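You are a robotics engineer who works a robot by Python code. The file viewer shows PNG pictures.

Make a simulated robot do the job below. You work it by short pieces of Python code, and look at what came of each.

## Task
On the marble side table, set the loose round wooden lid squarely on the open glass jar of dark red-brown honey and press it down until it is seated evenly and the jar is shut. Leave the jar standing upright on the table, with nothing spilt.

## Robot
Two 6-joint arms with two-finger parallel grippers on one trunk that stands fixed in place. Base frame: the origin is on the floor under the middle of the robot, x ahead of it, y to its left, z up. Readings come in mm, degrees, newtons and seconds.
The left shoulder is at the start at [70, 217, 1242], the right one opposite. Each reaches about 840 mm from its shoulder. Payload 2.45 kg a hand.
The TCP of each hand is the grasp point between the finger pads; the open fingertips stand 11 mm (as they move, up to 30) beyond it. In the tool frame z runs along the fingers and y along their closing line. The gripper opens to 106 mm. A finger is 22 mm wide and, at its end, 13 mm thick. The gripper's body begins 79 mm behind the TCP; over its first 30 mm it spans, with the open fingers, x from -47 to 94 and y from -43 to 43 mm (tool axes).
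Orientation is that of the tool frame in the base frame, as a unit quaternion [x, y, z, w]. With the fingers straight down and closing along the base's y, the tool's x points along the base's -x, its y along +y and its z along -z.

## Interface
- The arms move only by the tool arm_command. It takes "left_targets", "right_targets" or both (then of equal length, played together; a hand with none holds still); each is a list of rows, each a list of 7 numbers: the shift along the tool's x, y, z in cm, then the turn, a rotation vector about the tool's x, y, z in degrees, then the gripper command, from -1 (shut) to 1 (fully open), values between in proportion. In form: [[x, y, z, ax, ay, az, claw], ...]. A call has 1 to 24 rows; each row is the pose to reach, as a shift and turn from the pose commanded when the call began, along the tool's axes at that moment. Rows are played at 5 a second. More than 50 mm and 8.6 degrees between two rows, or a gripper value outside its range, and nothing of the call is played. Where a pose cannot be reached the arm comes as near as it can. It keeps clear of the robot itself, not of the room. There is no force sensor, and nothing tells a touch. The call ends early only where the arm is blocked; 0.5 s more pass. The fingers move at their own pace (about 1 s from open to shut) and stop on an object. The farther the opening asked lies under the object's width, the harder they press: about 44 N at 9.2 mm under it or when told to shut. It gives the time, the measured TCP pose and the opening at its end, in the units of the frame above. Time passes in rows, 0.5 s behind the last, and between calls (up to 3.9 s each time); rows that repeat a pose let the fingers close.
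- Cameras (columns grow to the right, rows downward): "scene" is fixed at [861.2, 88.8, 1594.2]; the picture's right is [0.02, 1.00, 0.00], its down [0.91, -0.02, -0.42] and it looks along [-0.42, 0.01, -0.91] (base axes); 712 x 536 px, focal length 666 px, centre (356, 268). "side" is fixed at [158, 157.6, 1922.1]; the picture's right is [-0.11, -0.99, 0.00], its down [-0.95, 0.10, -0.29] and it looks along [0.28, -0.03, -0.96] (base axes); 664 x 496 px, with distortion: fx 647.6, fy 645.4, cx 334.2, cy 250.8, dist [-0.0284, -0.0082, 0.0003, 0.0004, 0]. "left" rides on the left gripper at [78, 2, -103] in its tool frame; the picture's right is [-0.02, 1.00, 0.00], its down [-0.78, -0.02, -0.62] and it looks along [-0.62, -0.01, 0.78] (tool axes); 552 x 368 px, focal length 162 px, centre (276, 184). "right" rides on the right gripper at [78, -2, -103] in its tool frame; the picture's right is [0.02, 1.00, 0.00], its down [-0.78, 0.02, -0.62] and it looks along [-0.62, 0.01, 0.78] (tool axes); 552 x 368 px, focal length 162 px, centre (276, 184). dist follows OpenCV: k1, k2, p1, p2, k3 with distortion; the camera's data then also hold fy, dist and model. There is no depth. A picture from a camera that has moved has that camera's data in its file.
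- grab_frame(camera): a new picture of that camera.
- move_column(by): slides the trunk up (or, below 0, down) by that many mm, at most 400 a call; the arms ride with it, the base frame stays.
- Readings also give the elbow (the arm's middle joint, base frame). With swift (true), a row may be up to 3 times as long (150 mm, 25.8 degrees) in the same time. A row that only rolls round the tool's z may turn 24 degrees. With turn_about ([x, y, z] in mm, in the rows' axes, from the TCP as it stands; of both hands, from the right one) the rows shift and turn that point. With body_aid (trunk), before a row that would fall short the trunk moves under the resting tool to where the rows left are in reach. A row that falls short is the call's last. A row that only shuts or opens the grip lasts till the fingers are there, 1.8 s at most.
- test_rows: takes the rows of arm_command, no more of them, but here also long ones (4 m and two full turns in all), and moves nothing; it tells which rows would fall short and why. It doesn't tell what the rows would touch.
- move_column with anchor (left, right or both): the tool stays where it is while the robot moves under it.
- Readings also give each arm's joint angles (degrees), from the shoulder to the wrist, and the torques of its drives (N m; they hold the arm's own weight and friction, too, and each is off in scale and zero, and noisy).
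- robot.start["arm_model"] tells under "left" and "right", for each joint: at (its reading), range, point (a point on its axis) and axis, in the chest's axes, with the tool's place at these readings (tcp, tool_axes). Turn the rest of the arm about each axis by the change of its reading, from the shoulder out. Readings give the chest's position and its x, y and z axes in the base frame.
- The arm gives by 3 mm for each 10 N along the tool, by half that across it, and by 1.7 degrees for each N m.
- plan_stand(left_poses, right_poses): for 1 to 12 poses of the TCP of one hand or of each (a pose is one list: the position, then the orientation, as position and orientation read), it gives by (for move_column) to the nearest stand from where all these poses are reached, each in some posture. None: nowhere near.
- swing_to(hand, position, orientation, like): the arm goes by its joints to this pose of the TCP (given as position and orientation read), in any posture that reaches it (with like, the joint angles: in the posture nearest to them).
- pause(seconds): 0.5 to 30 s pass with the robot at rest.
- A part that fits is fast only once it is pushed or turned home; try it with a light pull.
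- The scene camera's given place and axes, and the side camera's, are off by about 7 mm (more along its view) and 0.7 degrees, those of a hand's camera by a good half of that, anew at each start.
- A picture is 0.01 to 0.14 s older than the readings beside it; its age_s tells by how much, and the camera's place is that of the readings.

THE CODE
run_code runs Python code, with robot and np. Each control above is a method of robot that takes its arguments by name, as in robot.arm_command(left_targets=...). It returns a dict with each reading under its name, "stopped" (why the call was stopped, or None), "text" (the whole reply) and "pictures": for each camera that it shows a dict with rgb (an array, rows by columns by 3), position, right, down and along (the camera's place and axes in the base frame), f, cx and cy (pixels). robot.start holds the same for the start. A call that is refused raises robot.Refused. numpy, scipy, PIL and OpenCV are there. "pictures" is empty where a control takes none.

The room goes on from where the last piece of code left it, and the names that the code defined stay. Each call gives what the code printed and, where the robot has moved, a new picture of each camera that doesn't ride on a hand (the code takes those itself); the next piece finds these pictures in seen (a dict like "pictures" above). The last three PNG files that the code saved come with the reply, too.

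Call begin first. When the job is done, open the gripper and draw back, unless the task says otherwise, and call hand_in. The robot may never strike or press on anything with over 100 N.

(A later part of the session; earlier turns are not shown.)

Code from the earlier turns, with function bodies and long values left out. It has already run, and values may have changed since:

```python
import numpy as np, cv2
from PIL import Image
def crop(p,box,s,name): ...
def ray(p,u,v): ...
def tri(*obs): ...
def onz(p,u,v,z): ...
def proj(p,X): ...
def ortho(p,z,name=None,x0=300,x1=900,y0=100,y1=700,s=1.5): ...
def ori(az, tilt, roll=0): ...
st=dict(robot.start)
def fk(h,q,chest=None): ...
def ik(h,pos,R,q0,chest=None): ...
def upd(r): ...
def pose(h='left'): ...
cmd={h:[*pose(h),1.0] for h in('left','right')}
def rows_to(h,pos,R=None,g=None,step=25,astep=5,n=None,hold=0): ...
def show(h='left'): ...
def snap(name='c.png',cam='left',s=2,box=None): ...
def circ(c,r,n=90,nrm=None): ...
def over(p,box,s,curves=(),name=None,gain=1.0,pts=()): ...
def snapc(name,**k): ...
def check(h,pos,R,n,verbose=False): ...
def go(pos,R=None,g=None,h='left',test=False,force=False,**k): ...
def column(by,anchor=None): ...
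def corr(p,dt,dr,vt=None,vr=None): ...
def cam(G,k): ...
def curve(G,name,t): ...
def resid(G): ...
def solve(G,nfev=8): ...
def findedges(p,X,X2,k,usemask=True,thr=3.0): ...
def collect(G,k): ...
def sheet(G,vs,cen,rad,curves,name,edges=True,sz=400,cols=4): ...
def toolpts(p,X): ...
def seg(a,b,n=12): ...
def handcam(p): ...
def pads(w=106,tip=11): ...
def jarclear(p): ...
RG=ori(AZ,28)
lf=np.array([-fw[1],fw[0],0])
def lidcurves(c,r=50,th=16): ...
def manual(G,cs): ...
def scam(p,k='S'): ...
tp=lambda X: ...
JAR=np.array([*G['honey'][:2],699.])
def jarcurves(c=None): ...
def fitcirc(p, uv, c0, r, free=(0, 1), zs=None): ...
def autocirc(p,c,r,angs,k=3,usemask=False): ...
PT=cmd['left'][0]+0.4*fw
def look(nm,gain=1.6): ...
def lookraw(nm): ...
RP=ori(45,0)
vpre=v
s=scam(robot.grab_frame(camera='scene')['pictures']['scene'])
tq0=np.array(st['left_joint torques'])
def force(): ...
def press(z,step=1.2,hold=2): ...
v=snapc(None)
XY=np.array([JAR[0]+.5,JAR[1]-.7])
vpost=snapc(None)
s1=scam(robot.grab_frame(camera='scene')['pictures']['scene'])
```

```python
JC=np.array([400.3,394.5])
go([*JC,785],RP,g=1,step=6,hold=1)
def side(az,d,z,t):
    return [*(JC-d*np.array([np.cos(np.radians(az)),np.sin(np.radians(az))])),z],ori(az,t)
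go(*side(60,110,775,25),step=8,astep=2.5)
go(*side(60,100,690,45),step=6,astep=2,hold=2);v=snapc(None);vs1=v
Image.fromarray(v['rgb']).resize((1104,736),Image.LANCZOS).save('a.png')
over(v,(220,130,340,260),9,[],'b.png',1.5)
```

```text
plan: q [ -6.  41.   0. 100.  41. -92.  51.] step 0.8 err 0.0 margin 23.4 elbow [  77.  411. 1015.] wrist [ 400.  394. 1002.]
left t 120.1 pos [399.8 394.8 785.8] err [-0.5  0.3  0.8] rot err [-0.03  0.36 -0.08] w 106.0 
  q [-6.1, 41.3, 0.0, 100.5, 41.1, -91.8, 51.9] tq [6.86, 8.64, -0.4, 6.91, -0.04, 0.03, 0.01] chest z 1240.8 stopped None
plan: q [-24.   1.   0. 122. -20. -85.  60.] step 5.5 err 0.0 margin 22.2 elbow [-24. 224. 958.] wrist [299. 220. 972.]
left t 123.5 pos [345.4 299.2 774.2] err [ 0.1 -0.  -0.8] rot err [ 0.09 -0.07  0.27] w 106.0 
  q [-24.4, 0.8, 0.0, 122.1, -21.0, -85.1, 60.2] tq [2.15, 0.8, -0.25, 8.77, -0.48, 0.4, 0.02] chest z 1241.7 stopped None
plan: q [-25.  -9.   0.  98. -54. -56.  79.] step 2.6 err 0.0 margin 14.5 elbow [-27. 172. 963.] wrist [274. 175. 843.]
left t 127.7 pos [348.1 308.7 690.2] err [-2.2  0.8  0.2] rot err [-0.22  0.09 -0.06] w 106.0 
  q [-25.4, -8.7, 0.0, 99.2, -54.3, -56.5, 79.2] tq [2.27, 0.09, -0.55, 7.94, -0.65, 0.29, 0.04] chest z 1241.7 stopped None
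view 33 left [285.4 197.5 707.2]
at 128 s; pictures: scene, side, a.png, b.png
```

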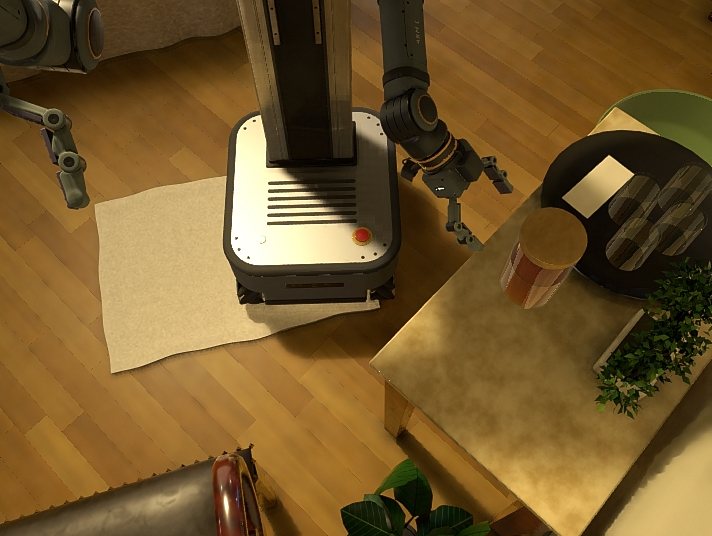

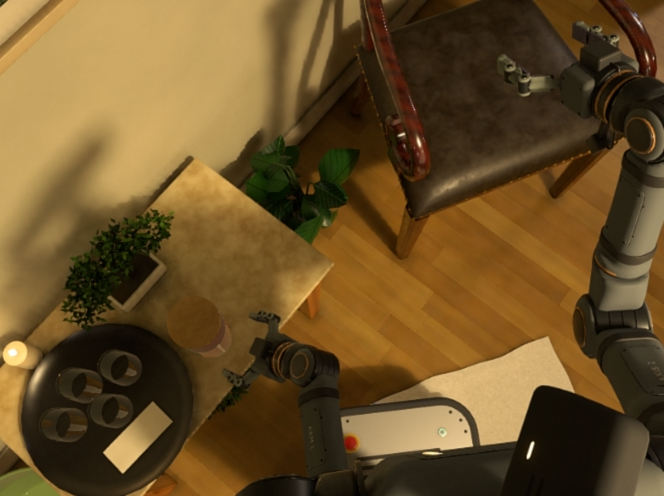

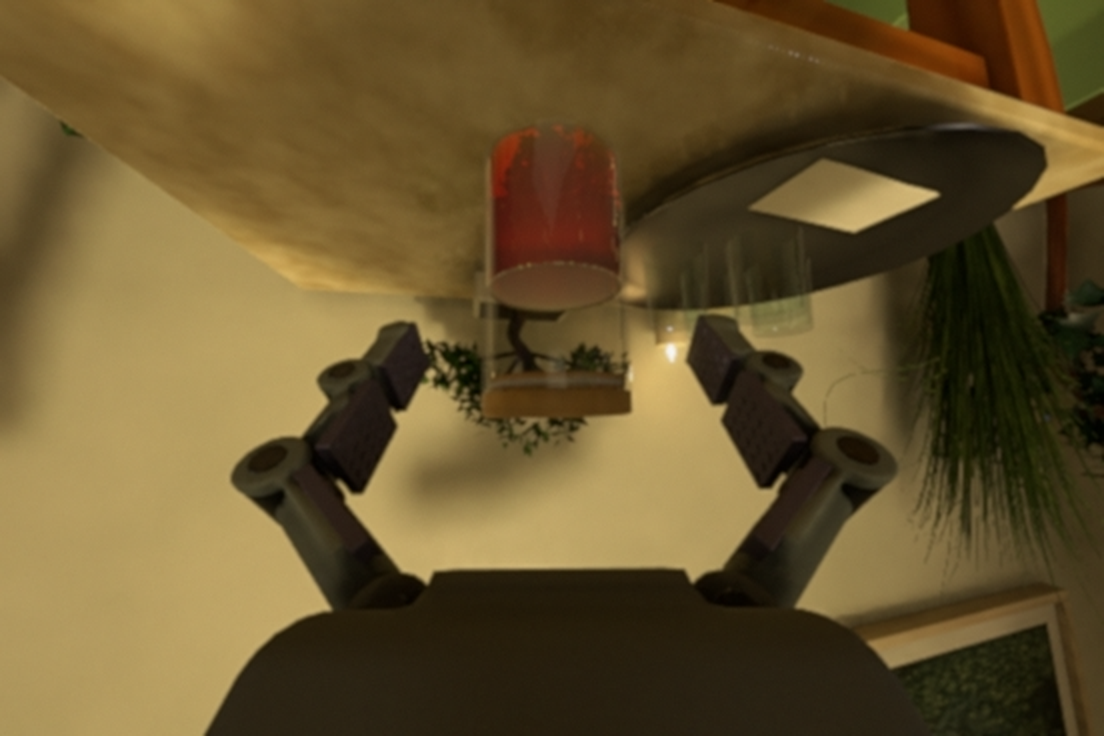

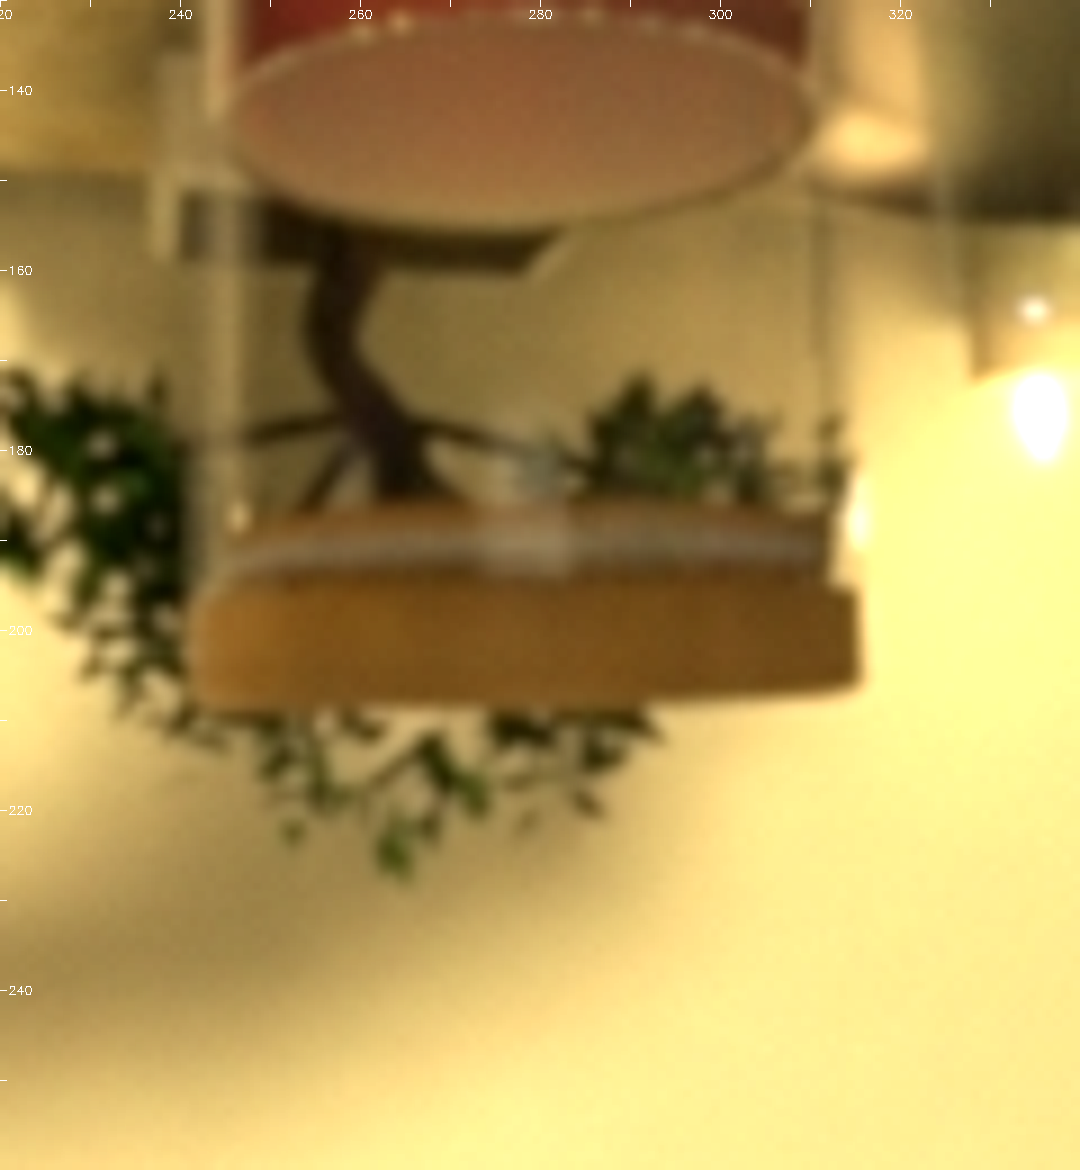

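```python
go(*side(85,110,690,42),test=True,step=6,astep=2)
go(*side(30,100,690,45),test=True,step=6,astep=2)
go(*side(20,100,690,45),test=True,step=6,astep=2)
go(*side(20,100,690,45),step=4,astep=2,hold=2);vs2=snapc(None)
Image.fromarray(np.vstack([over(handcam(x),(225,160,335,225),10,[circ([*JC,712],50.2,40),circ([*JC,696],50.2,40)],None,1.5) for x in(vs1,vs2)])).save('a.png')
```

```text
plan: q [ -6. -12.   0.  83. -55. -78.  96.] step 1.7 err 0.0 margin 11.0 elbow [ 70. 154. 950.] wrist [378. 140. 851.]
13 True left hand would fall short: row 3, 4, 5, 6, 7, 8, 9, 10, 11, 12, 13 (row 3: the arm would meet the robot's body; short by 6.0 mm and 3.0 degrees; the last pose is in reach with the trunk moved by 50.0 mm; with body_aid the robot looks for a place from which the rows are in reach)
plan: q [-41.  13.   0. 107. -34. -34.  65.] step 1.8 err 0.0 margin 15.5 elbow [-100.  282. 1005.] wrist [181. 268. 843.]
15 True every row is in reach
plan: q [-45.  23.   0. 106. -28. -26.  64.] step 1.9 err 0.0 margin 15.5 elbow [-103.  331. 1028.] wrist [162. 308. 843.]
20 True every row is in reach
plan: q [-45.  23.   0. 106. -28. -26.  64.] step 1.9 err 0.0 margin 15.5 elbow [-103.  331. 1028.] wrist [162. 308. 843.]
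left t 132.1 pos [305.8 361.7 689.8] err [-0.5  1.4 -0.2] rot err [-0.21  0.28  0.27] w 106.0 
  q [-45.4, 23.1, 0.0, 106.8, -28.3, -26.6, 64.1] tq [-2.7, 4.34, -0.23, 7.8, -0.28, 0.49, 0.08] chest z 1240.9 stopped None
view 34 left [186.4 318.  708.5]
at 132 s; pictures: scene, side, a.png
```

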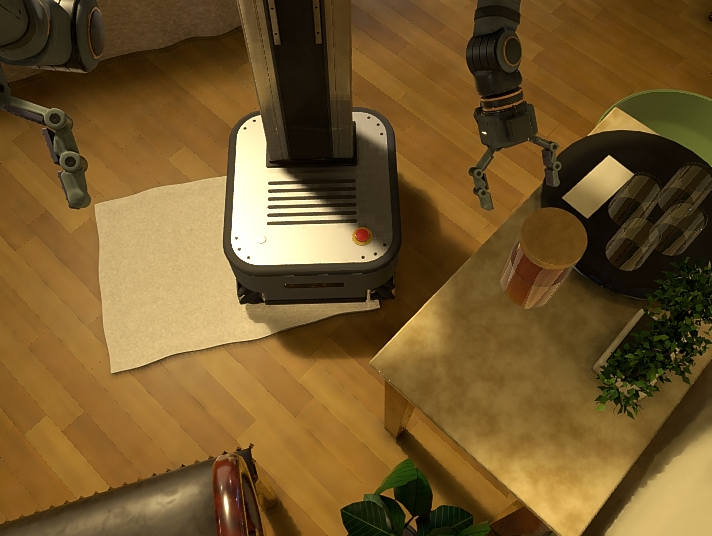

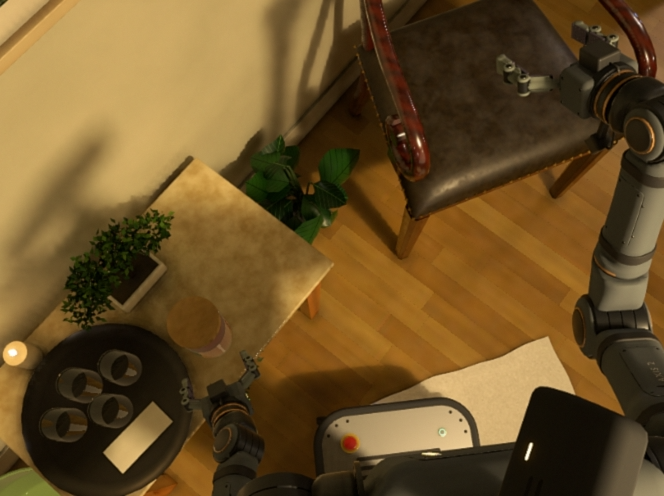

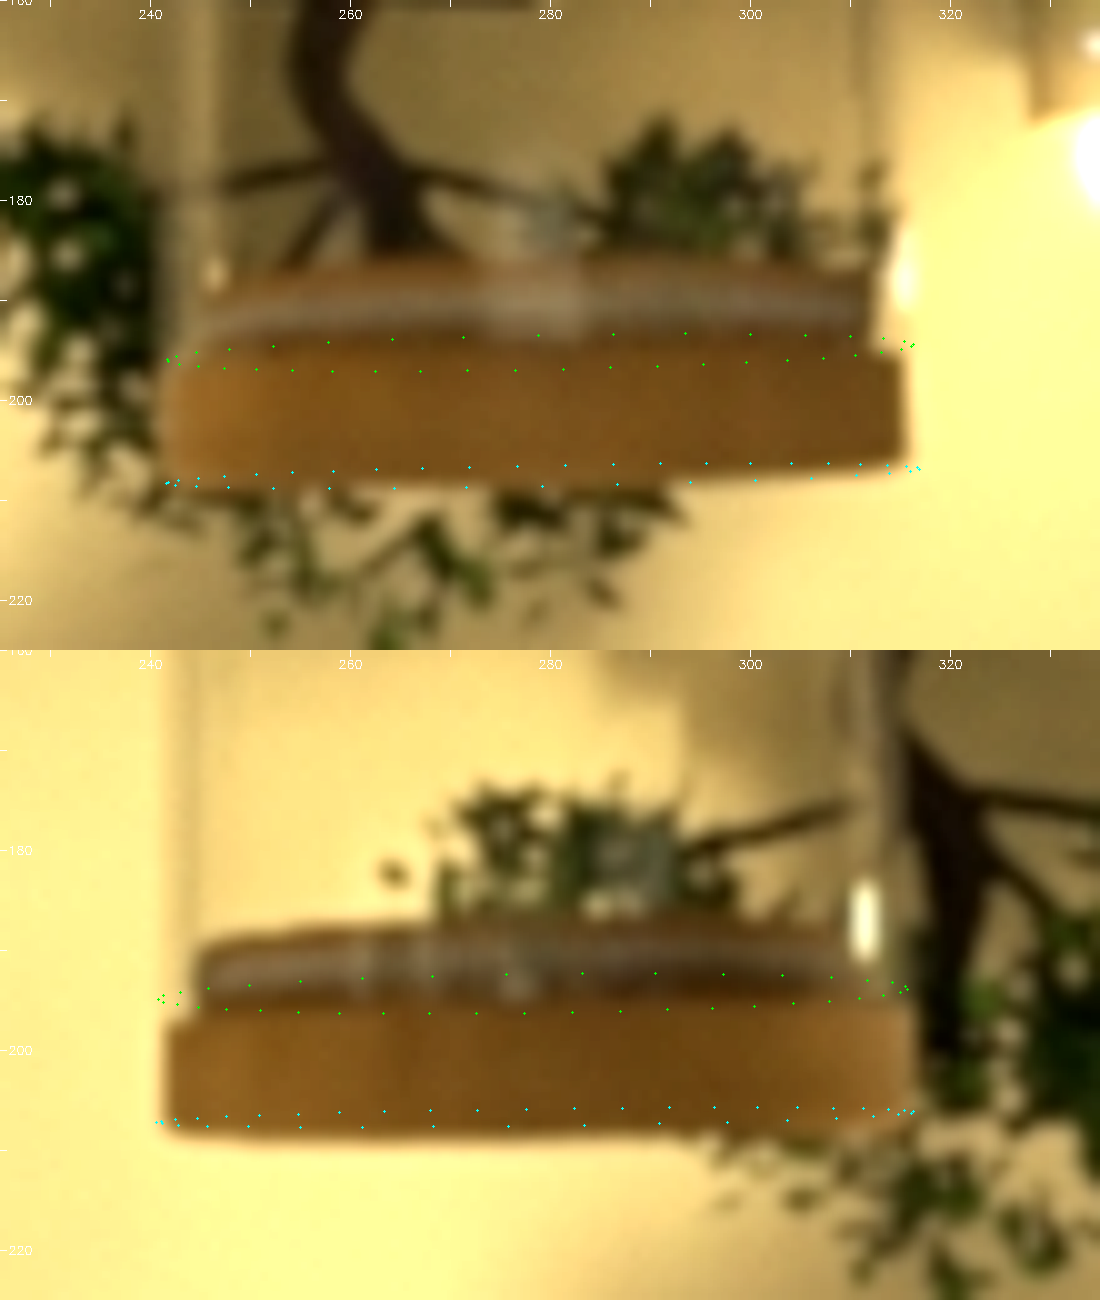

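```python
go(*side(35,100,775,32),step=6,astep=2)
PG=np.array([401.7,395.3])
go([*PG,765],RG,step=6,astep=2,hold=1)
go([*PG,735],RG,step=4,hold=2);v=snapc(None)
over(handcam(v),(170,40,390,220),5,[],'a.png',1.5)
```

```text
plan: q [-41.  27.   0. 128.  -7. -65.  58.] step 2.6 err 0.0 margin 16.4 elbow [ -84.  349. 1021.] wrist [224. 271. 959.]
left t 135.7 pos [319.  337.3 775.1] err [0.6 0.2 0.1] rot err [-0.02  0.1  -0.  ] w 106.0 
  q [-41.5, 26.3, 0.0, 128.1, -7.6, -65.0, 58.5] tq [0.19, 4.64, -0.39, 8.59, -0.46, 0.28, 0.07] chest z 1240.9 stopped None
plan: q [-17.  27.   0. 110.   1. -77.  64.] step 1.3 err 0.0 margin 17.2 elbow [ 18. 352. 981.] wrist [339. 315. 957.]
left t 140.0 pos [401.7 395.5 765.4] err [0.  0.2 0.4] rot err [-0.15  0.13 -0.19] w 106.0 
  q [-18.1, 27.8, 0.0, 110.8, 1.5, -77.5, 64.1] tq [4.64, 6.78, -0.48, 8.09, -0.43, 0.38, 0.08] chest z 1240.1 stopped None
plan: q [-17.  24.   0. 105.  -2. -73.  63.] step 0.7 err 0.0 margin 34.4 elbow [ 19. 337. 972.] wrist [339. 315. 927.]
left t 142.6 pos [400.8 394.8 732.9] err [-0.9 -0.5 -2.1] rot err [-0.15  0.13 -0.19] w 106.0 
  q [-17.6, 24.2, 0.0, 105.5, -1.5, -72.6, 62.7] tq [4.39, 5.15, -0.19, 8.12, -0.58, 0.27, 0.01] chest z 1240.1 stopped None
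view 35 left [327.1 304.2 788.7]
at 143 s; pictures: scene, side, a.png
```

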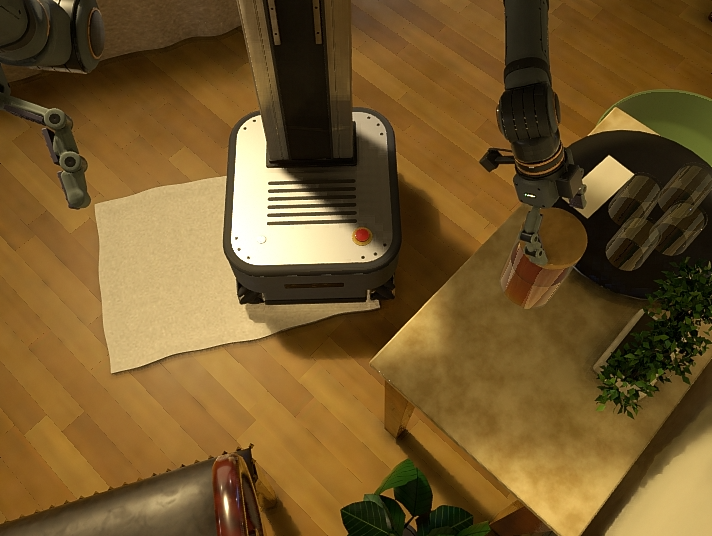

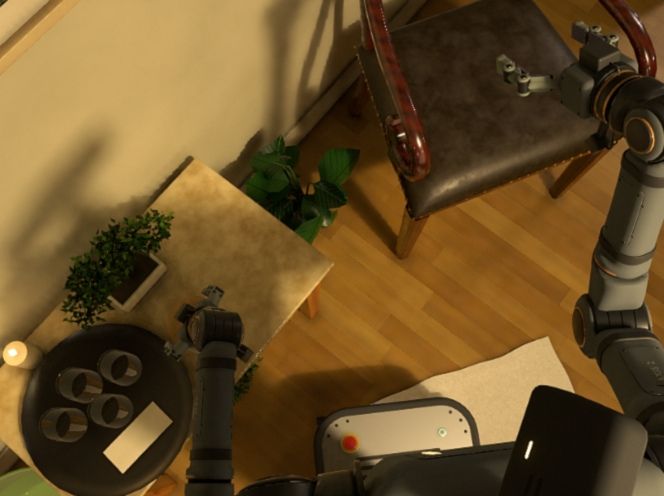

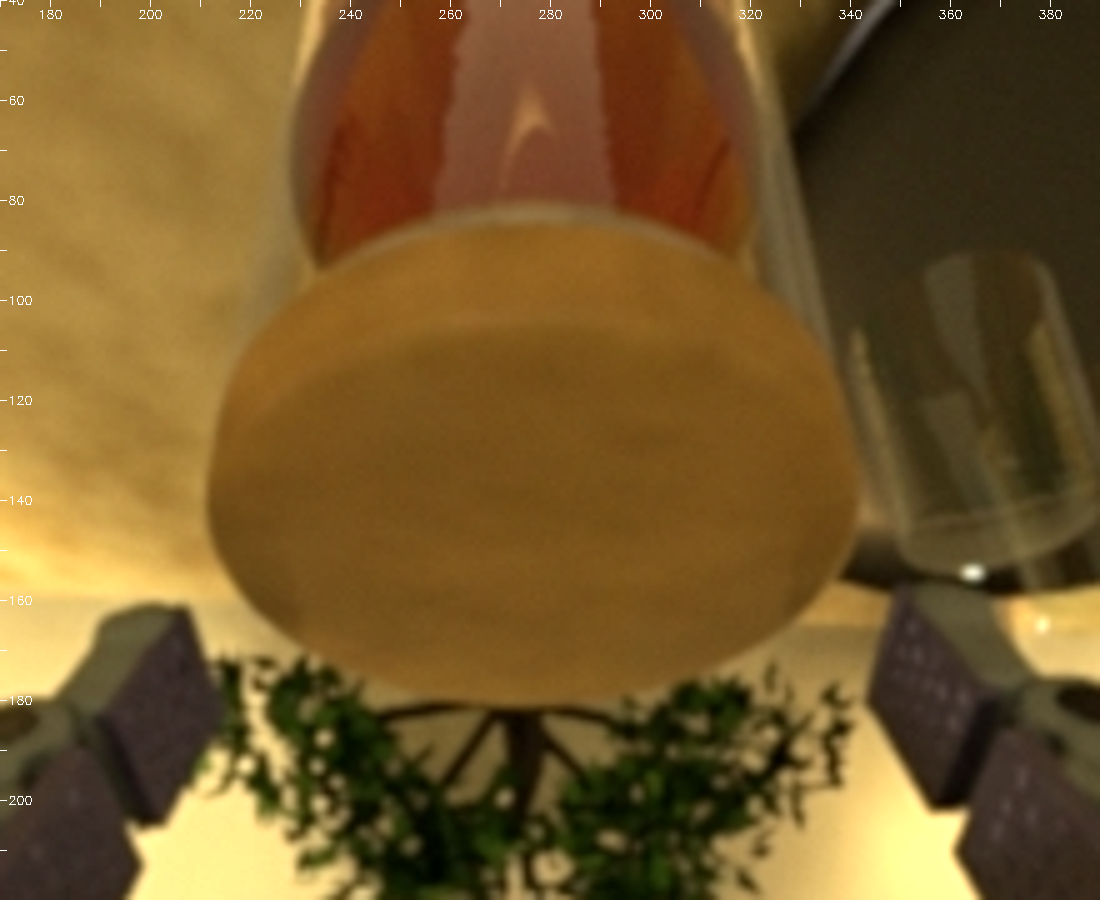

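```python
PG=PG-1.2*lf[:2]
go([*PG,719],RG,step=2.5,hold=2)
go([*PG,719],RG,g=0.72,n=1,hold=4);w0=snapc(None)
tq0=np.array(st['left_joint torques'])
go([*PG,721.5],RG,step=.6,hold=3);w1=snapc(None);print('F',force().round(1))
Image.fromarray(np.hstack([over(x,(195,20,365,210),5,[],None,1.5) for x in(w0,w1)])).save('a.png')
def shift(a,b,box):
    f=lambda p:cv2.cvtColor(p['rgb'],cv2.COLOR_RGB2GRAY).astype(np.float32)
    m=np.zeros((368,552),np.uint8);m[box[1]:box[3],box[0]:box[2]]=1
    W=np.eye(2,3,dtype=np.float32);cc,W=cv2.findTransformECC(f(a),f(b),W,cv2.MOTION_TRANSLATION,(3,100,1e-6),m,3);return W[:,2].round(2),round(cc,3)
for n,b in (('honey',(225,25,330,90)),('lid',(230,92,330,180)),('napkin',(380,0,520,90))): print(n,shift(w0,w1,b))
```

```text
plan: q [-16.  22.   0. 102.  -3. -70.  62.] step 0.5 err 0.0 margin 39.5 elbow [ 22. 328. 968.] wrist [340. 314. 911.]
left t 144.5 pos [402.4 392.7 718.2] err [-0.2 -1.9 -0.8] rot err [-0.05  0.18 -0.16] w 106.0 
  q [-16.6, 22.0, 0.0, 102.2, -3.4, -70.2, 61.9] tq [5.1, 5.11, -0.44, 8.0, -0.52, 0.35, -0.03] chest z 1240.1 stopped None
plan: q [-16.  22.   0. 102.  -3. -70.  62.] step 0 err 0.0 margin 42.3 elbow [ 22. 328. 968.] wrist [340. 314. 911.]
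left t 146.1 pos [402.  392.4 718.9] err [-0.6 -2.2 -0.1] rot err [-0.05  0.18 -0.16] w 98.5 
  q [-16.4, 22.0, 0.0, 102.1, -3.3, -70.3, 61.8] tq [4.85, 5.5, -0.3, 8.47, -0.48, 0.44, -0.02] chest z 1240.1 stopped None
view 36 left [330.3 304.1 774.9]
plan: q [-16.  22.   0. 102.  -3. -71.  62.] step 0.1 err 0.0 margin 41.8 elbow [ 21. 329. 968.] wrist [340. 314. 913.]
left t 147.8 pos [403.2 394.5 719.3] err [ 0.6 -0.1 -2.2] rot err [-0.15  0.13 -0.19] w 98.5 
  q [-16.7, 22.4, 0.0, 102.5, -3.0, -70.5, 62.0] tq [4.83, 6.28, -0.55, 8.38, -0.53, 0.29, 0.03] chest z 1240.1 stopped None
view 37 left [328.2 304.4 775.1]
F [ 0.5 -1.3 -0.7]
honey (array([-1.71,  0.24], dtype=float32), 0.996)
lid (array([-1.21, -0.06], dtype=float32), 0.981)
napkin (array([-2.32, -0.28], dtype=float32), 0.999)
at 148 s; pictures: scene, side, a.png
```

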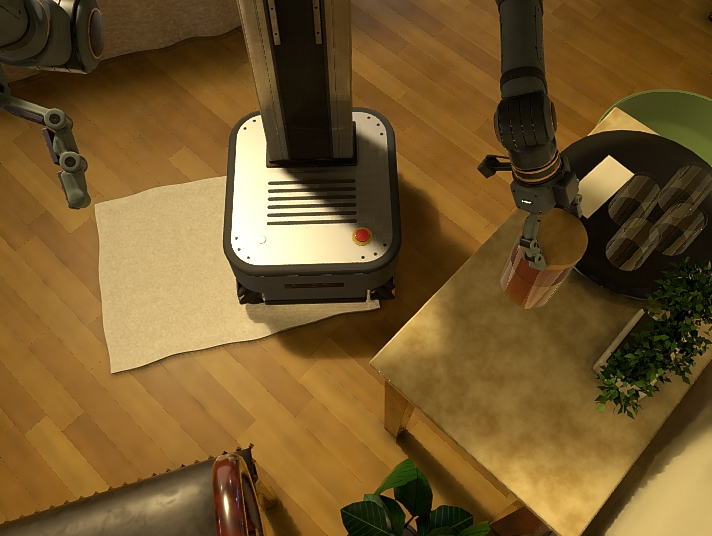

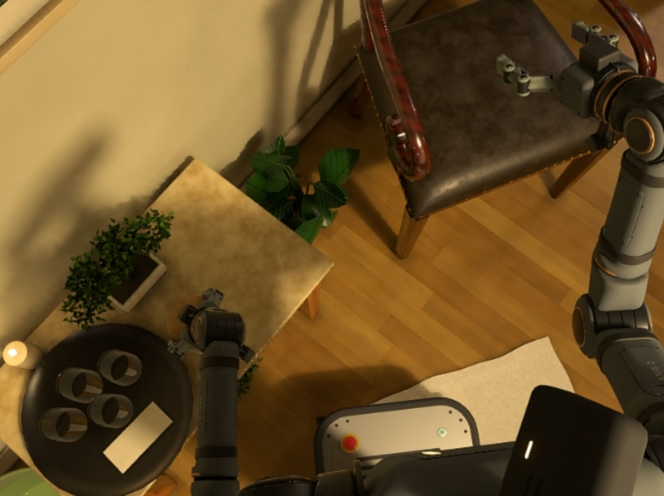

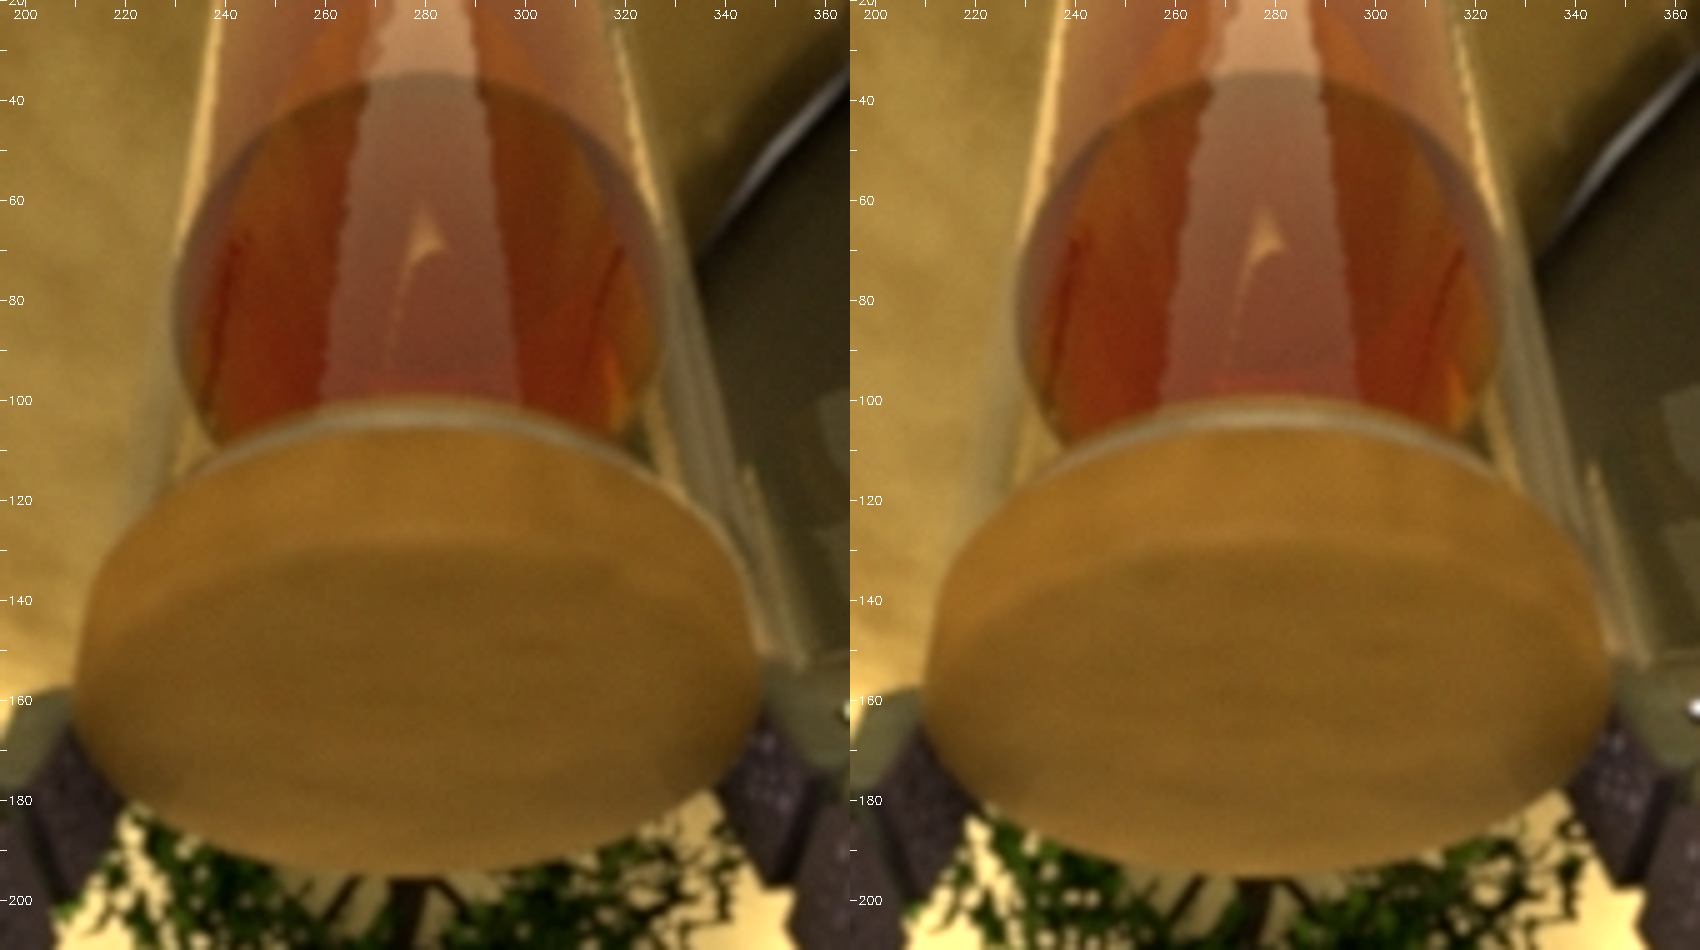

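```python
go([*PG,724.5],RG,step=.8,hold=3);w2=snapc(None);print('F',force().round(1))
Image.fromarray(np.hstack([over(x,(195,20,365,210),5,[],None,1.5) for x in(w1,w2)])).save('a.png')
for n,b in (('honey',(225,25,330,90)),('napkin',(380,0,520,90)),('plant',(230,200,330,260))): print(n,shift(w1,w2,b))
s2=scam(robot.grab_frame(camera='scene')['pictures']['scene'])
Image.fromarray(np.hstack([over(x,(495,195,595,315),7,[],None,1.5) for x in(s1,s2)])).save('b.png')
```

```text
plan: q [-16.  23.   0. 103.  -3. -71.  62.] step 0.1 err 0.0 margin 41.2 elbow [ 21. 331. 969.] wrist [340. 314. 916.]
left t 149.3 pos [402.5 393.8 725.1] err [-0.1 -0.8  0.6] rot err [-0.15  0.13 -0.19] w 98.5 
  q [-16.8, 22.8, 0.0, 103.2, -2.6, -71.1, 62.0] tq [4.9, 6.25, -0.23, 8.45, -0.54, 0.32, -0.01] chest z 1240.1 stopped None
view 38 left [329.9 303.4 779.3]
F [ 0.4 -1.2 -0.8]
honey (array([ 0.58, -2.52], dtype=float32), 0.992)
napkin (array([-0.82, -2.12], dtype=float32), 1.0)
plant (array([ 0.18, -2.12], dtype=float32), 0.991)
at 149 s; pictures: scene, side, a.png, b.png
```

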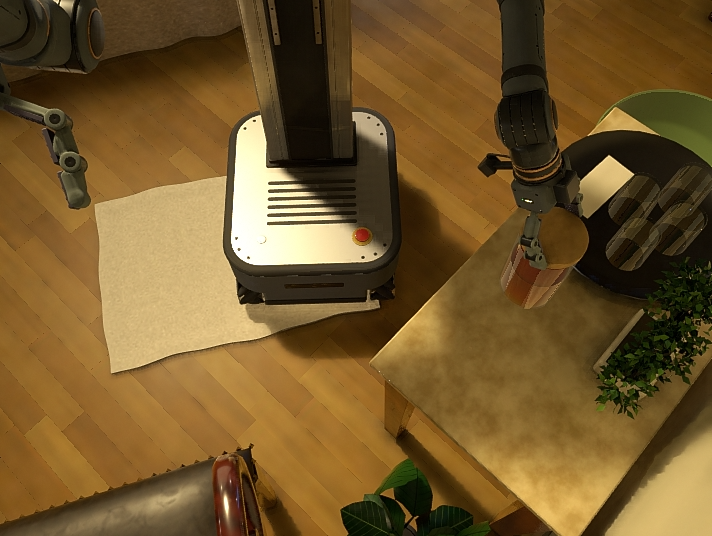

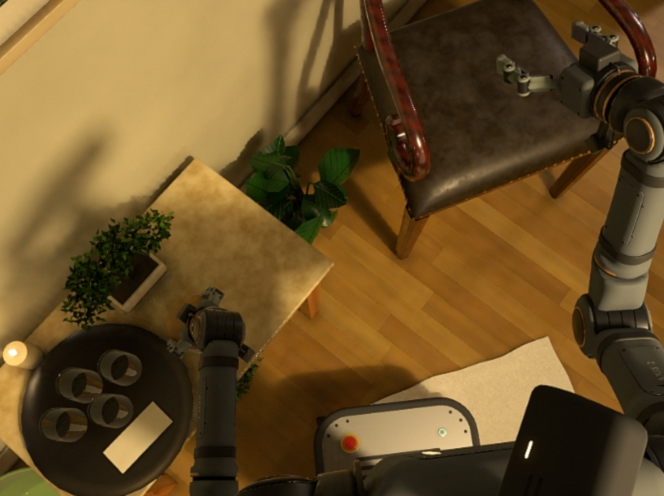

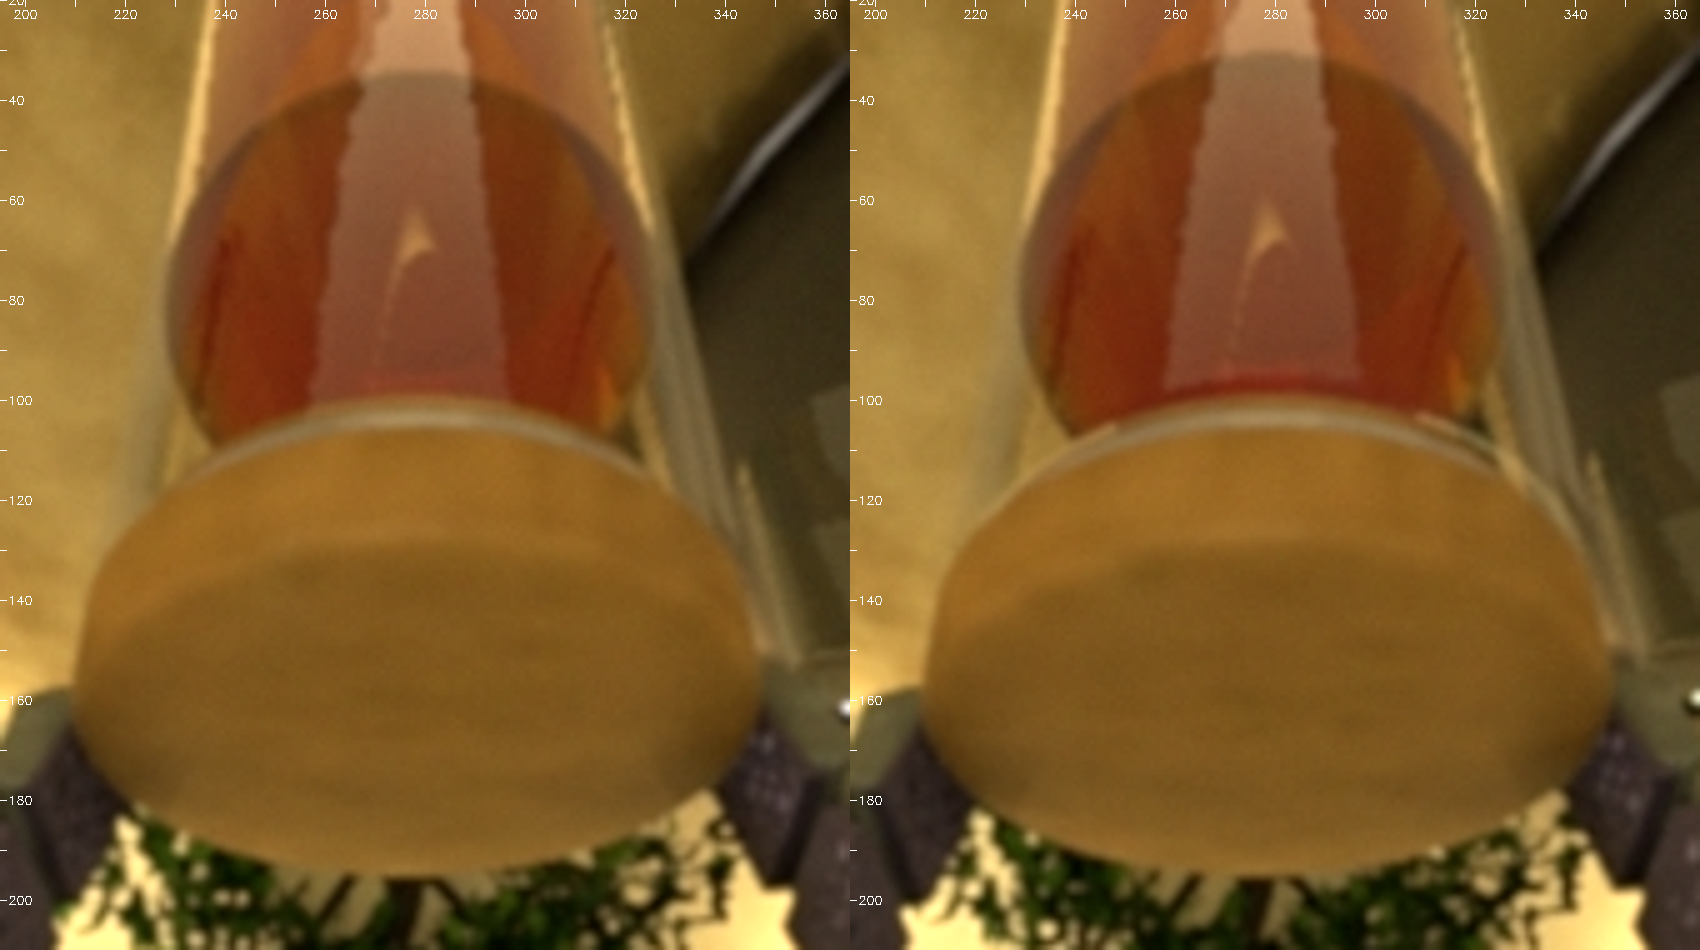

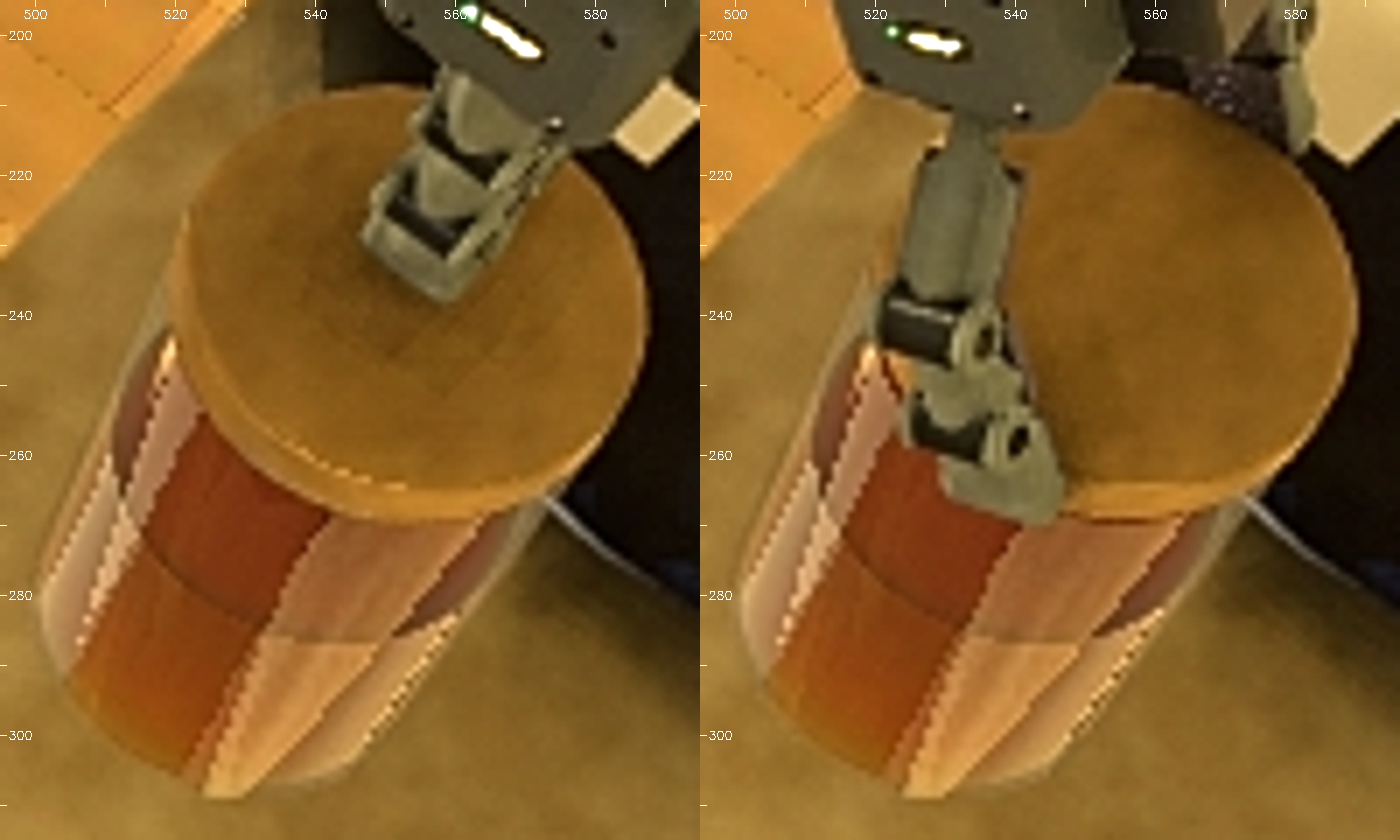

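```python
def force(off=5):
    q=np.array(st['left_joint angles']);idx=[0,1,3,4,5];J=[]
    for i in idx:
        d=np.zeros(7);d[i]=.1;f=lambda q:(lambda p,M:p[-1]+off*M[:,2])(*fk('left',q));J.append((f(q+d)-f(q-d))/np.radians(.2)/1000)
    W=np.array([1,1,2,4,4.])
    return np.linalg.lstsq(np.array(J)*W[:,None],-(np.array(st['left_joint torques'])-tq0)[idx]*W,rcond=None)[0]
def push(xy,z,R,step=1.2,hold=2,off=5):
    rows,p,R,g=rows_to('left',[*xy,z],R,step=step,hold=hold);ok=check('left',p,R,len(rows)-hold);assert ok
    r=upd(robot.arm_command(left_targets=rows));cmd['left']=[p,R,g]
    print('  cmd z',z,'pos',st['left_position'],'defl',round(st['left_position'][2]-z,1),'F',force(off).round(1),'w',st['left_width'],'tq',st['left_joint torques'])
    if r['stopped']: print(r['text']);raise RuntimeError('stopped')
    v=robot.grab_frame(camera='left')['pictures']['left'];v['tcp']=pose();v['scene']=robot.grab_frame(camera='scene')['pictures']['scene'];return v
tq0=np.array([4.87,5.95,-.35,8.43,-.54,.34,0])
PG=PG+0.4*lf[:2]
seq=[]
for z in(718,714,710,706): seq.append(push(PG,z,RG))
Image.fromarray(np.vstack([np.hstack([over(x,(195,70,365,210),4,[],None,1.5) for x in seq[i:i+2]]) for i in(0,2)])).save('a.png')
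```

```text
plan: q [-16.  22.   0. 102.  -3. -70.  62.] step 0.2 err 0.0 margin 41.4 elbow [ 21. 328. 968.] wrist [340. 314. 910.]
  cmd z 718 pos [402.5, 395.6, 717.5] defl -0.5 F [-0.4 -0.2  0.6] w 98.5 tq [4.55, 6.39, -0.3, 8.35, -0.49, 0.42, 0.0]
plan: q [-16.  22.   0. 101.  -4. -69.  62.] step 0.2 err 0.0 margin 42.6 elbow [ 22. 326. 967.] wrist [340. 314. 906.]
  cmd z 714 pos [402.3, 394.9, 718.8] defl 4.8 F [-1.4 -1.6  9.7] w 98.5 tq [2.58, 4.87, -0.47, 5.14, -0.03, 0.05, -0.05]
plan: q [-15.  21.   0.  99.  -4. -68.  62.] step 0.2 err 0.0 margin 44.3 elbow [ 23. 322. 968.] wrist [340. 314. 902.]
  cmd z 710 pos [402.4, 394.9, 718.3] defl 8.3 F [-4.2  1.4 19.8] w 98.5 tq [0.98, 1.19, -0.49, 2.75, 1.27, 0.24, -0.04]
plan: q [-15.  21.   0.  98.  -4. -68.  61.] step 0.2 err 0.0 margin 43.5 elbow [ 23. 320. 966.] wrist [340. 314. 898.]
  cmd z 706 pos [403.3, 394.4, 716.1] defl 10.1 F [-3.5  5.2 25.6] w 98.5 tq [-2.42, -1.15, -0.26, 1.26, 2.54, 0.14, 0.11]
at 155 s; pictures: scene, side, a.png
```

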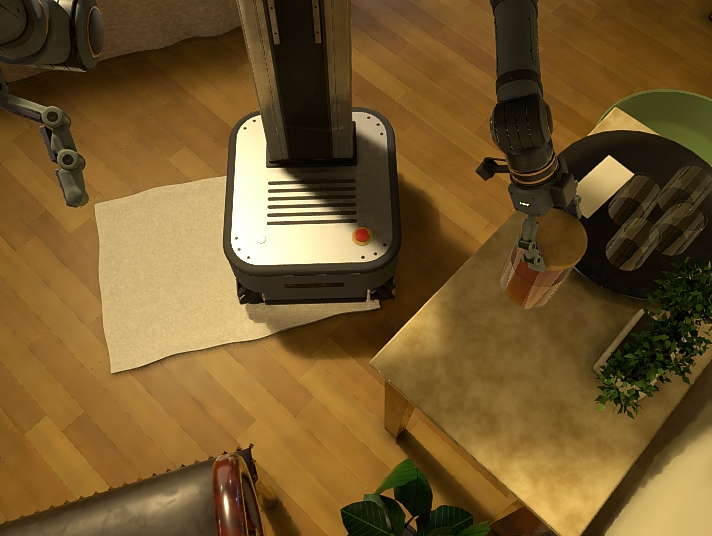

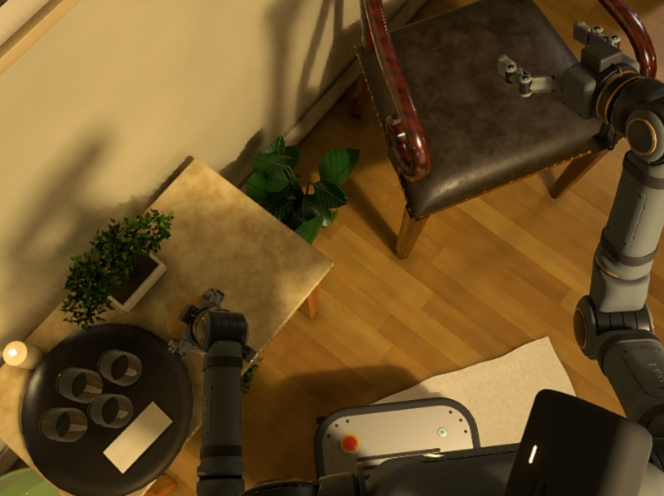

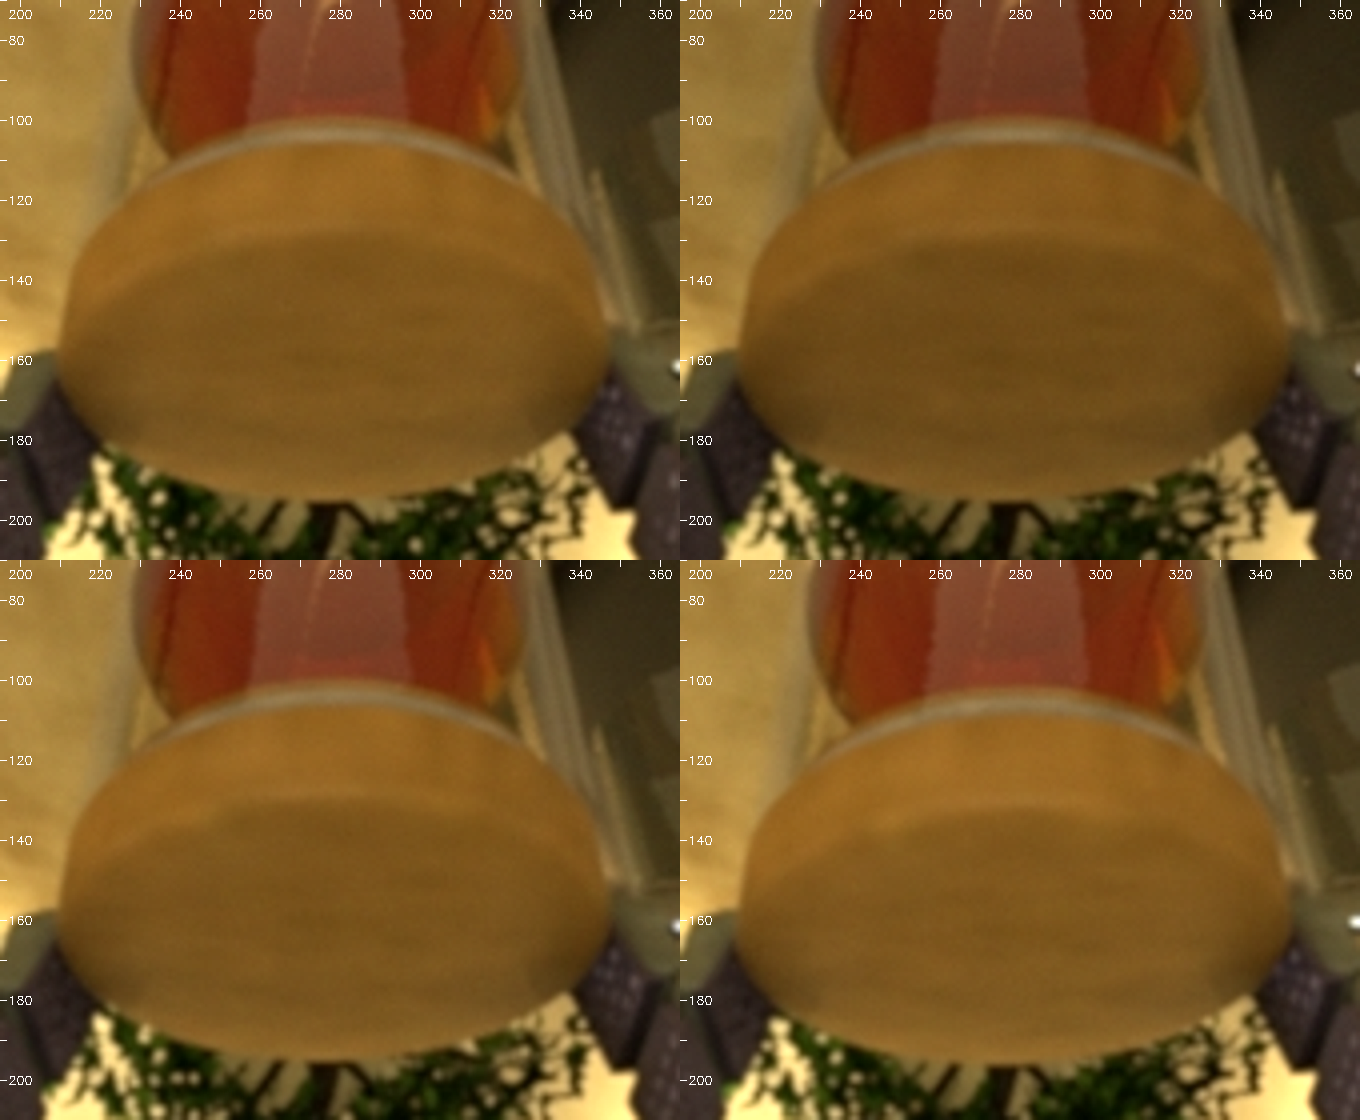

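```python
seq2=[push(PG,z,RG,step=s_) for z,s_ in((715.5,2),(718,.8),(720,.7))]
for a in seq2[1:]: print([ (n,shift(seq2[0],a,b)[0]) for n,b in (('honey',(225,25,330,90)),('napkin',(380,0,520,90)),('plant',(230,200,330,260)))])
Image.fromarray(np.hstack([over(x,(195,20,365,210),3,[],None,1.5) for x in seq2])).save('a.png')
Image.fromarray(np.hstack([over(x['scene'],(495,195,595,315),5,[],None,1.5) for x in seq2])).save('b.png')
```

```text
plan: q [-15.  21.   0. 100.  -4. -69.  61.] step 0.4 err 0.0 margin 43.7 elbow [ 22. 324. 968.] wrist [340. 314. 907.]
  cmd z 715.5 pos [403.2, 394.5, 716.2] defl 0.7 F [-1.4  2.   7.1] w 98.5 tq [3.45, 4.15, -0.18, 6.62, 0.46, 0.37, 0.13]
plan: q [-16.  22.   0. 101.  -3. -70.  62.] step 0.1 err 0.0 margin 42.8 elbow [ 21. 327. 968.] wrist [340. 314. 910.]
  cmd z 718 pos [402.8, 394.5, 716.3] defl -1.7 F [ 0.9  1.8 -1. ] w 98.5 tq [4.72, 5.76, -0.08, 8.82, -0.2, 0.27, 0.19]
plan: q [-16.  22.   0. 102.  -3. -70.  62.] step 0.1 err 0.0 margin 41.9 elbow [ 21. 329. 968.] wrist [340. 314. 912.]
  cmd z 720 pos [403.0, 394.9, 719.2] defl -0.8 F [-0.2 -0.2  0.4] w 98.5 tq [5.47, 6.32, -0.41, 8.24, -0.46, 0.29, 0.01]
[('honey', array([0.02, 0.77], dtype=float32)), ('napkin', array([-0.34,  0.72], dtype=float32)), ('plant', array([-0.11,  0.35], dtype=float32))]
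[('honey', array([1.02, 0.08], dtype=float32)), ('napkin', array([0.37, 1.3 ], dtype=float32)), ('plant', array([-0.21, -0.68], dtype=float32))]
at 159 s; pictures: scene, side, a.png, b.png
```

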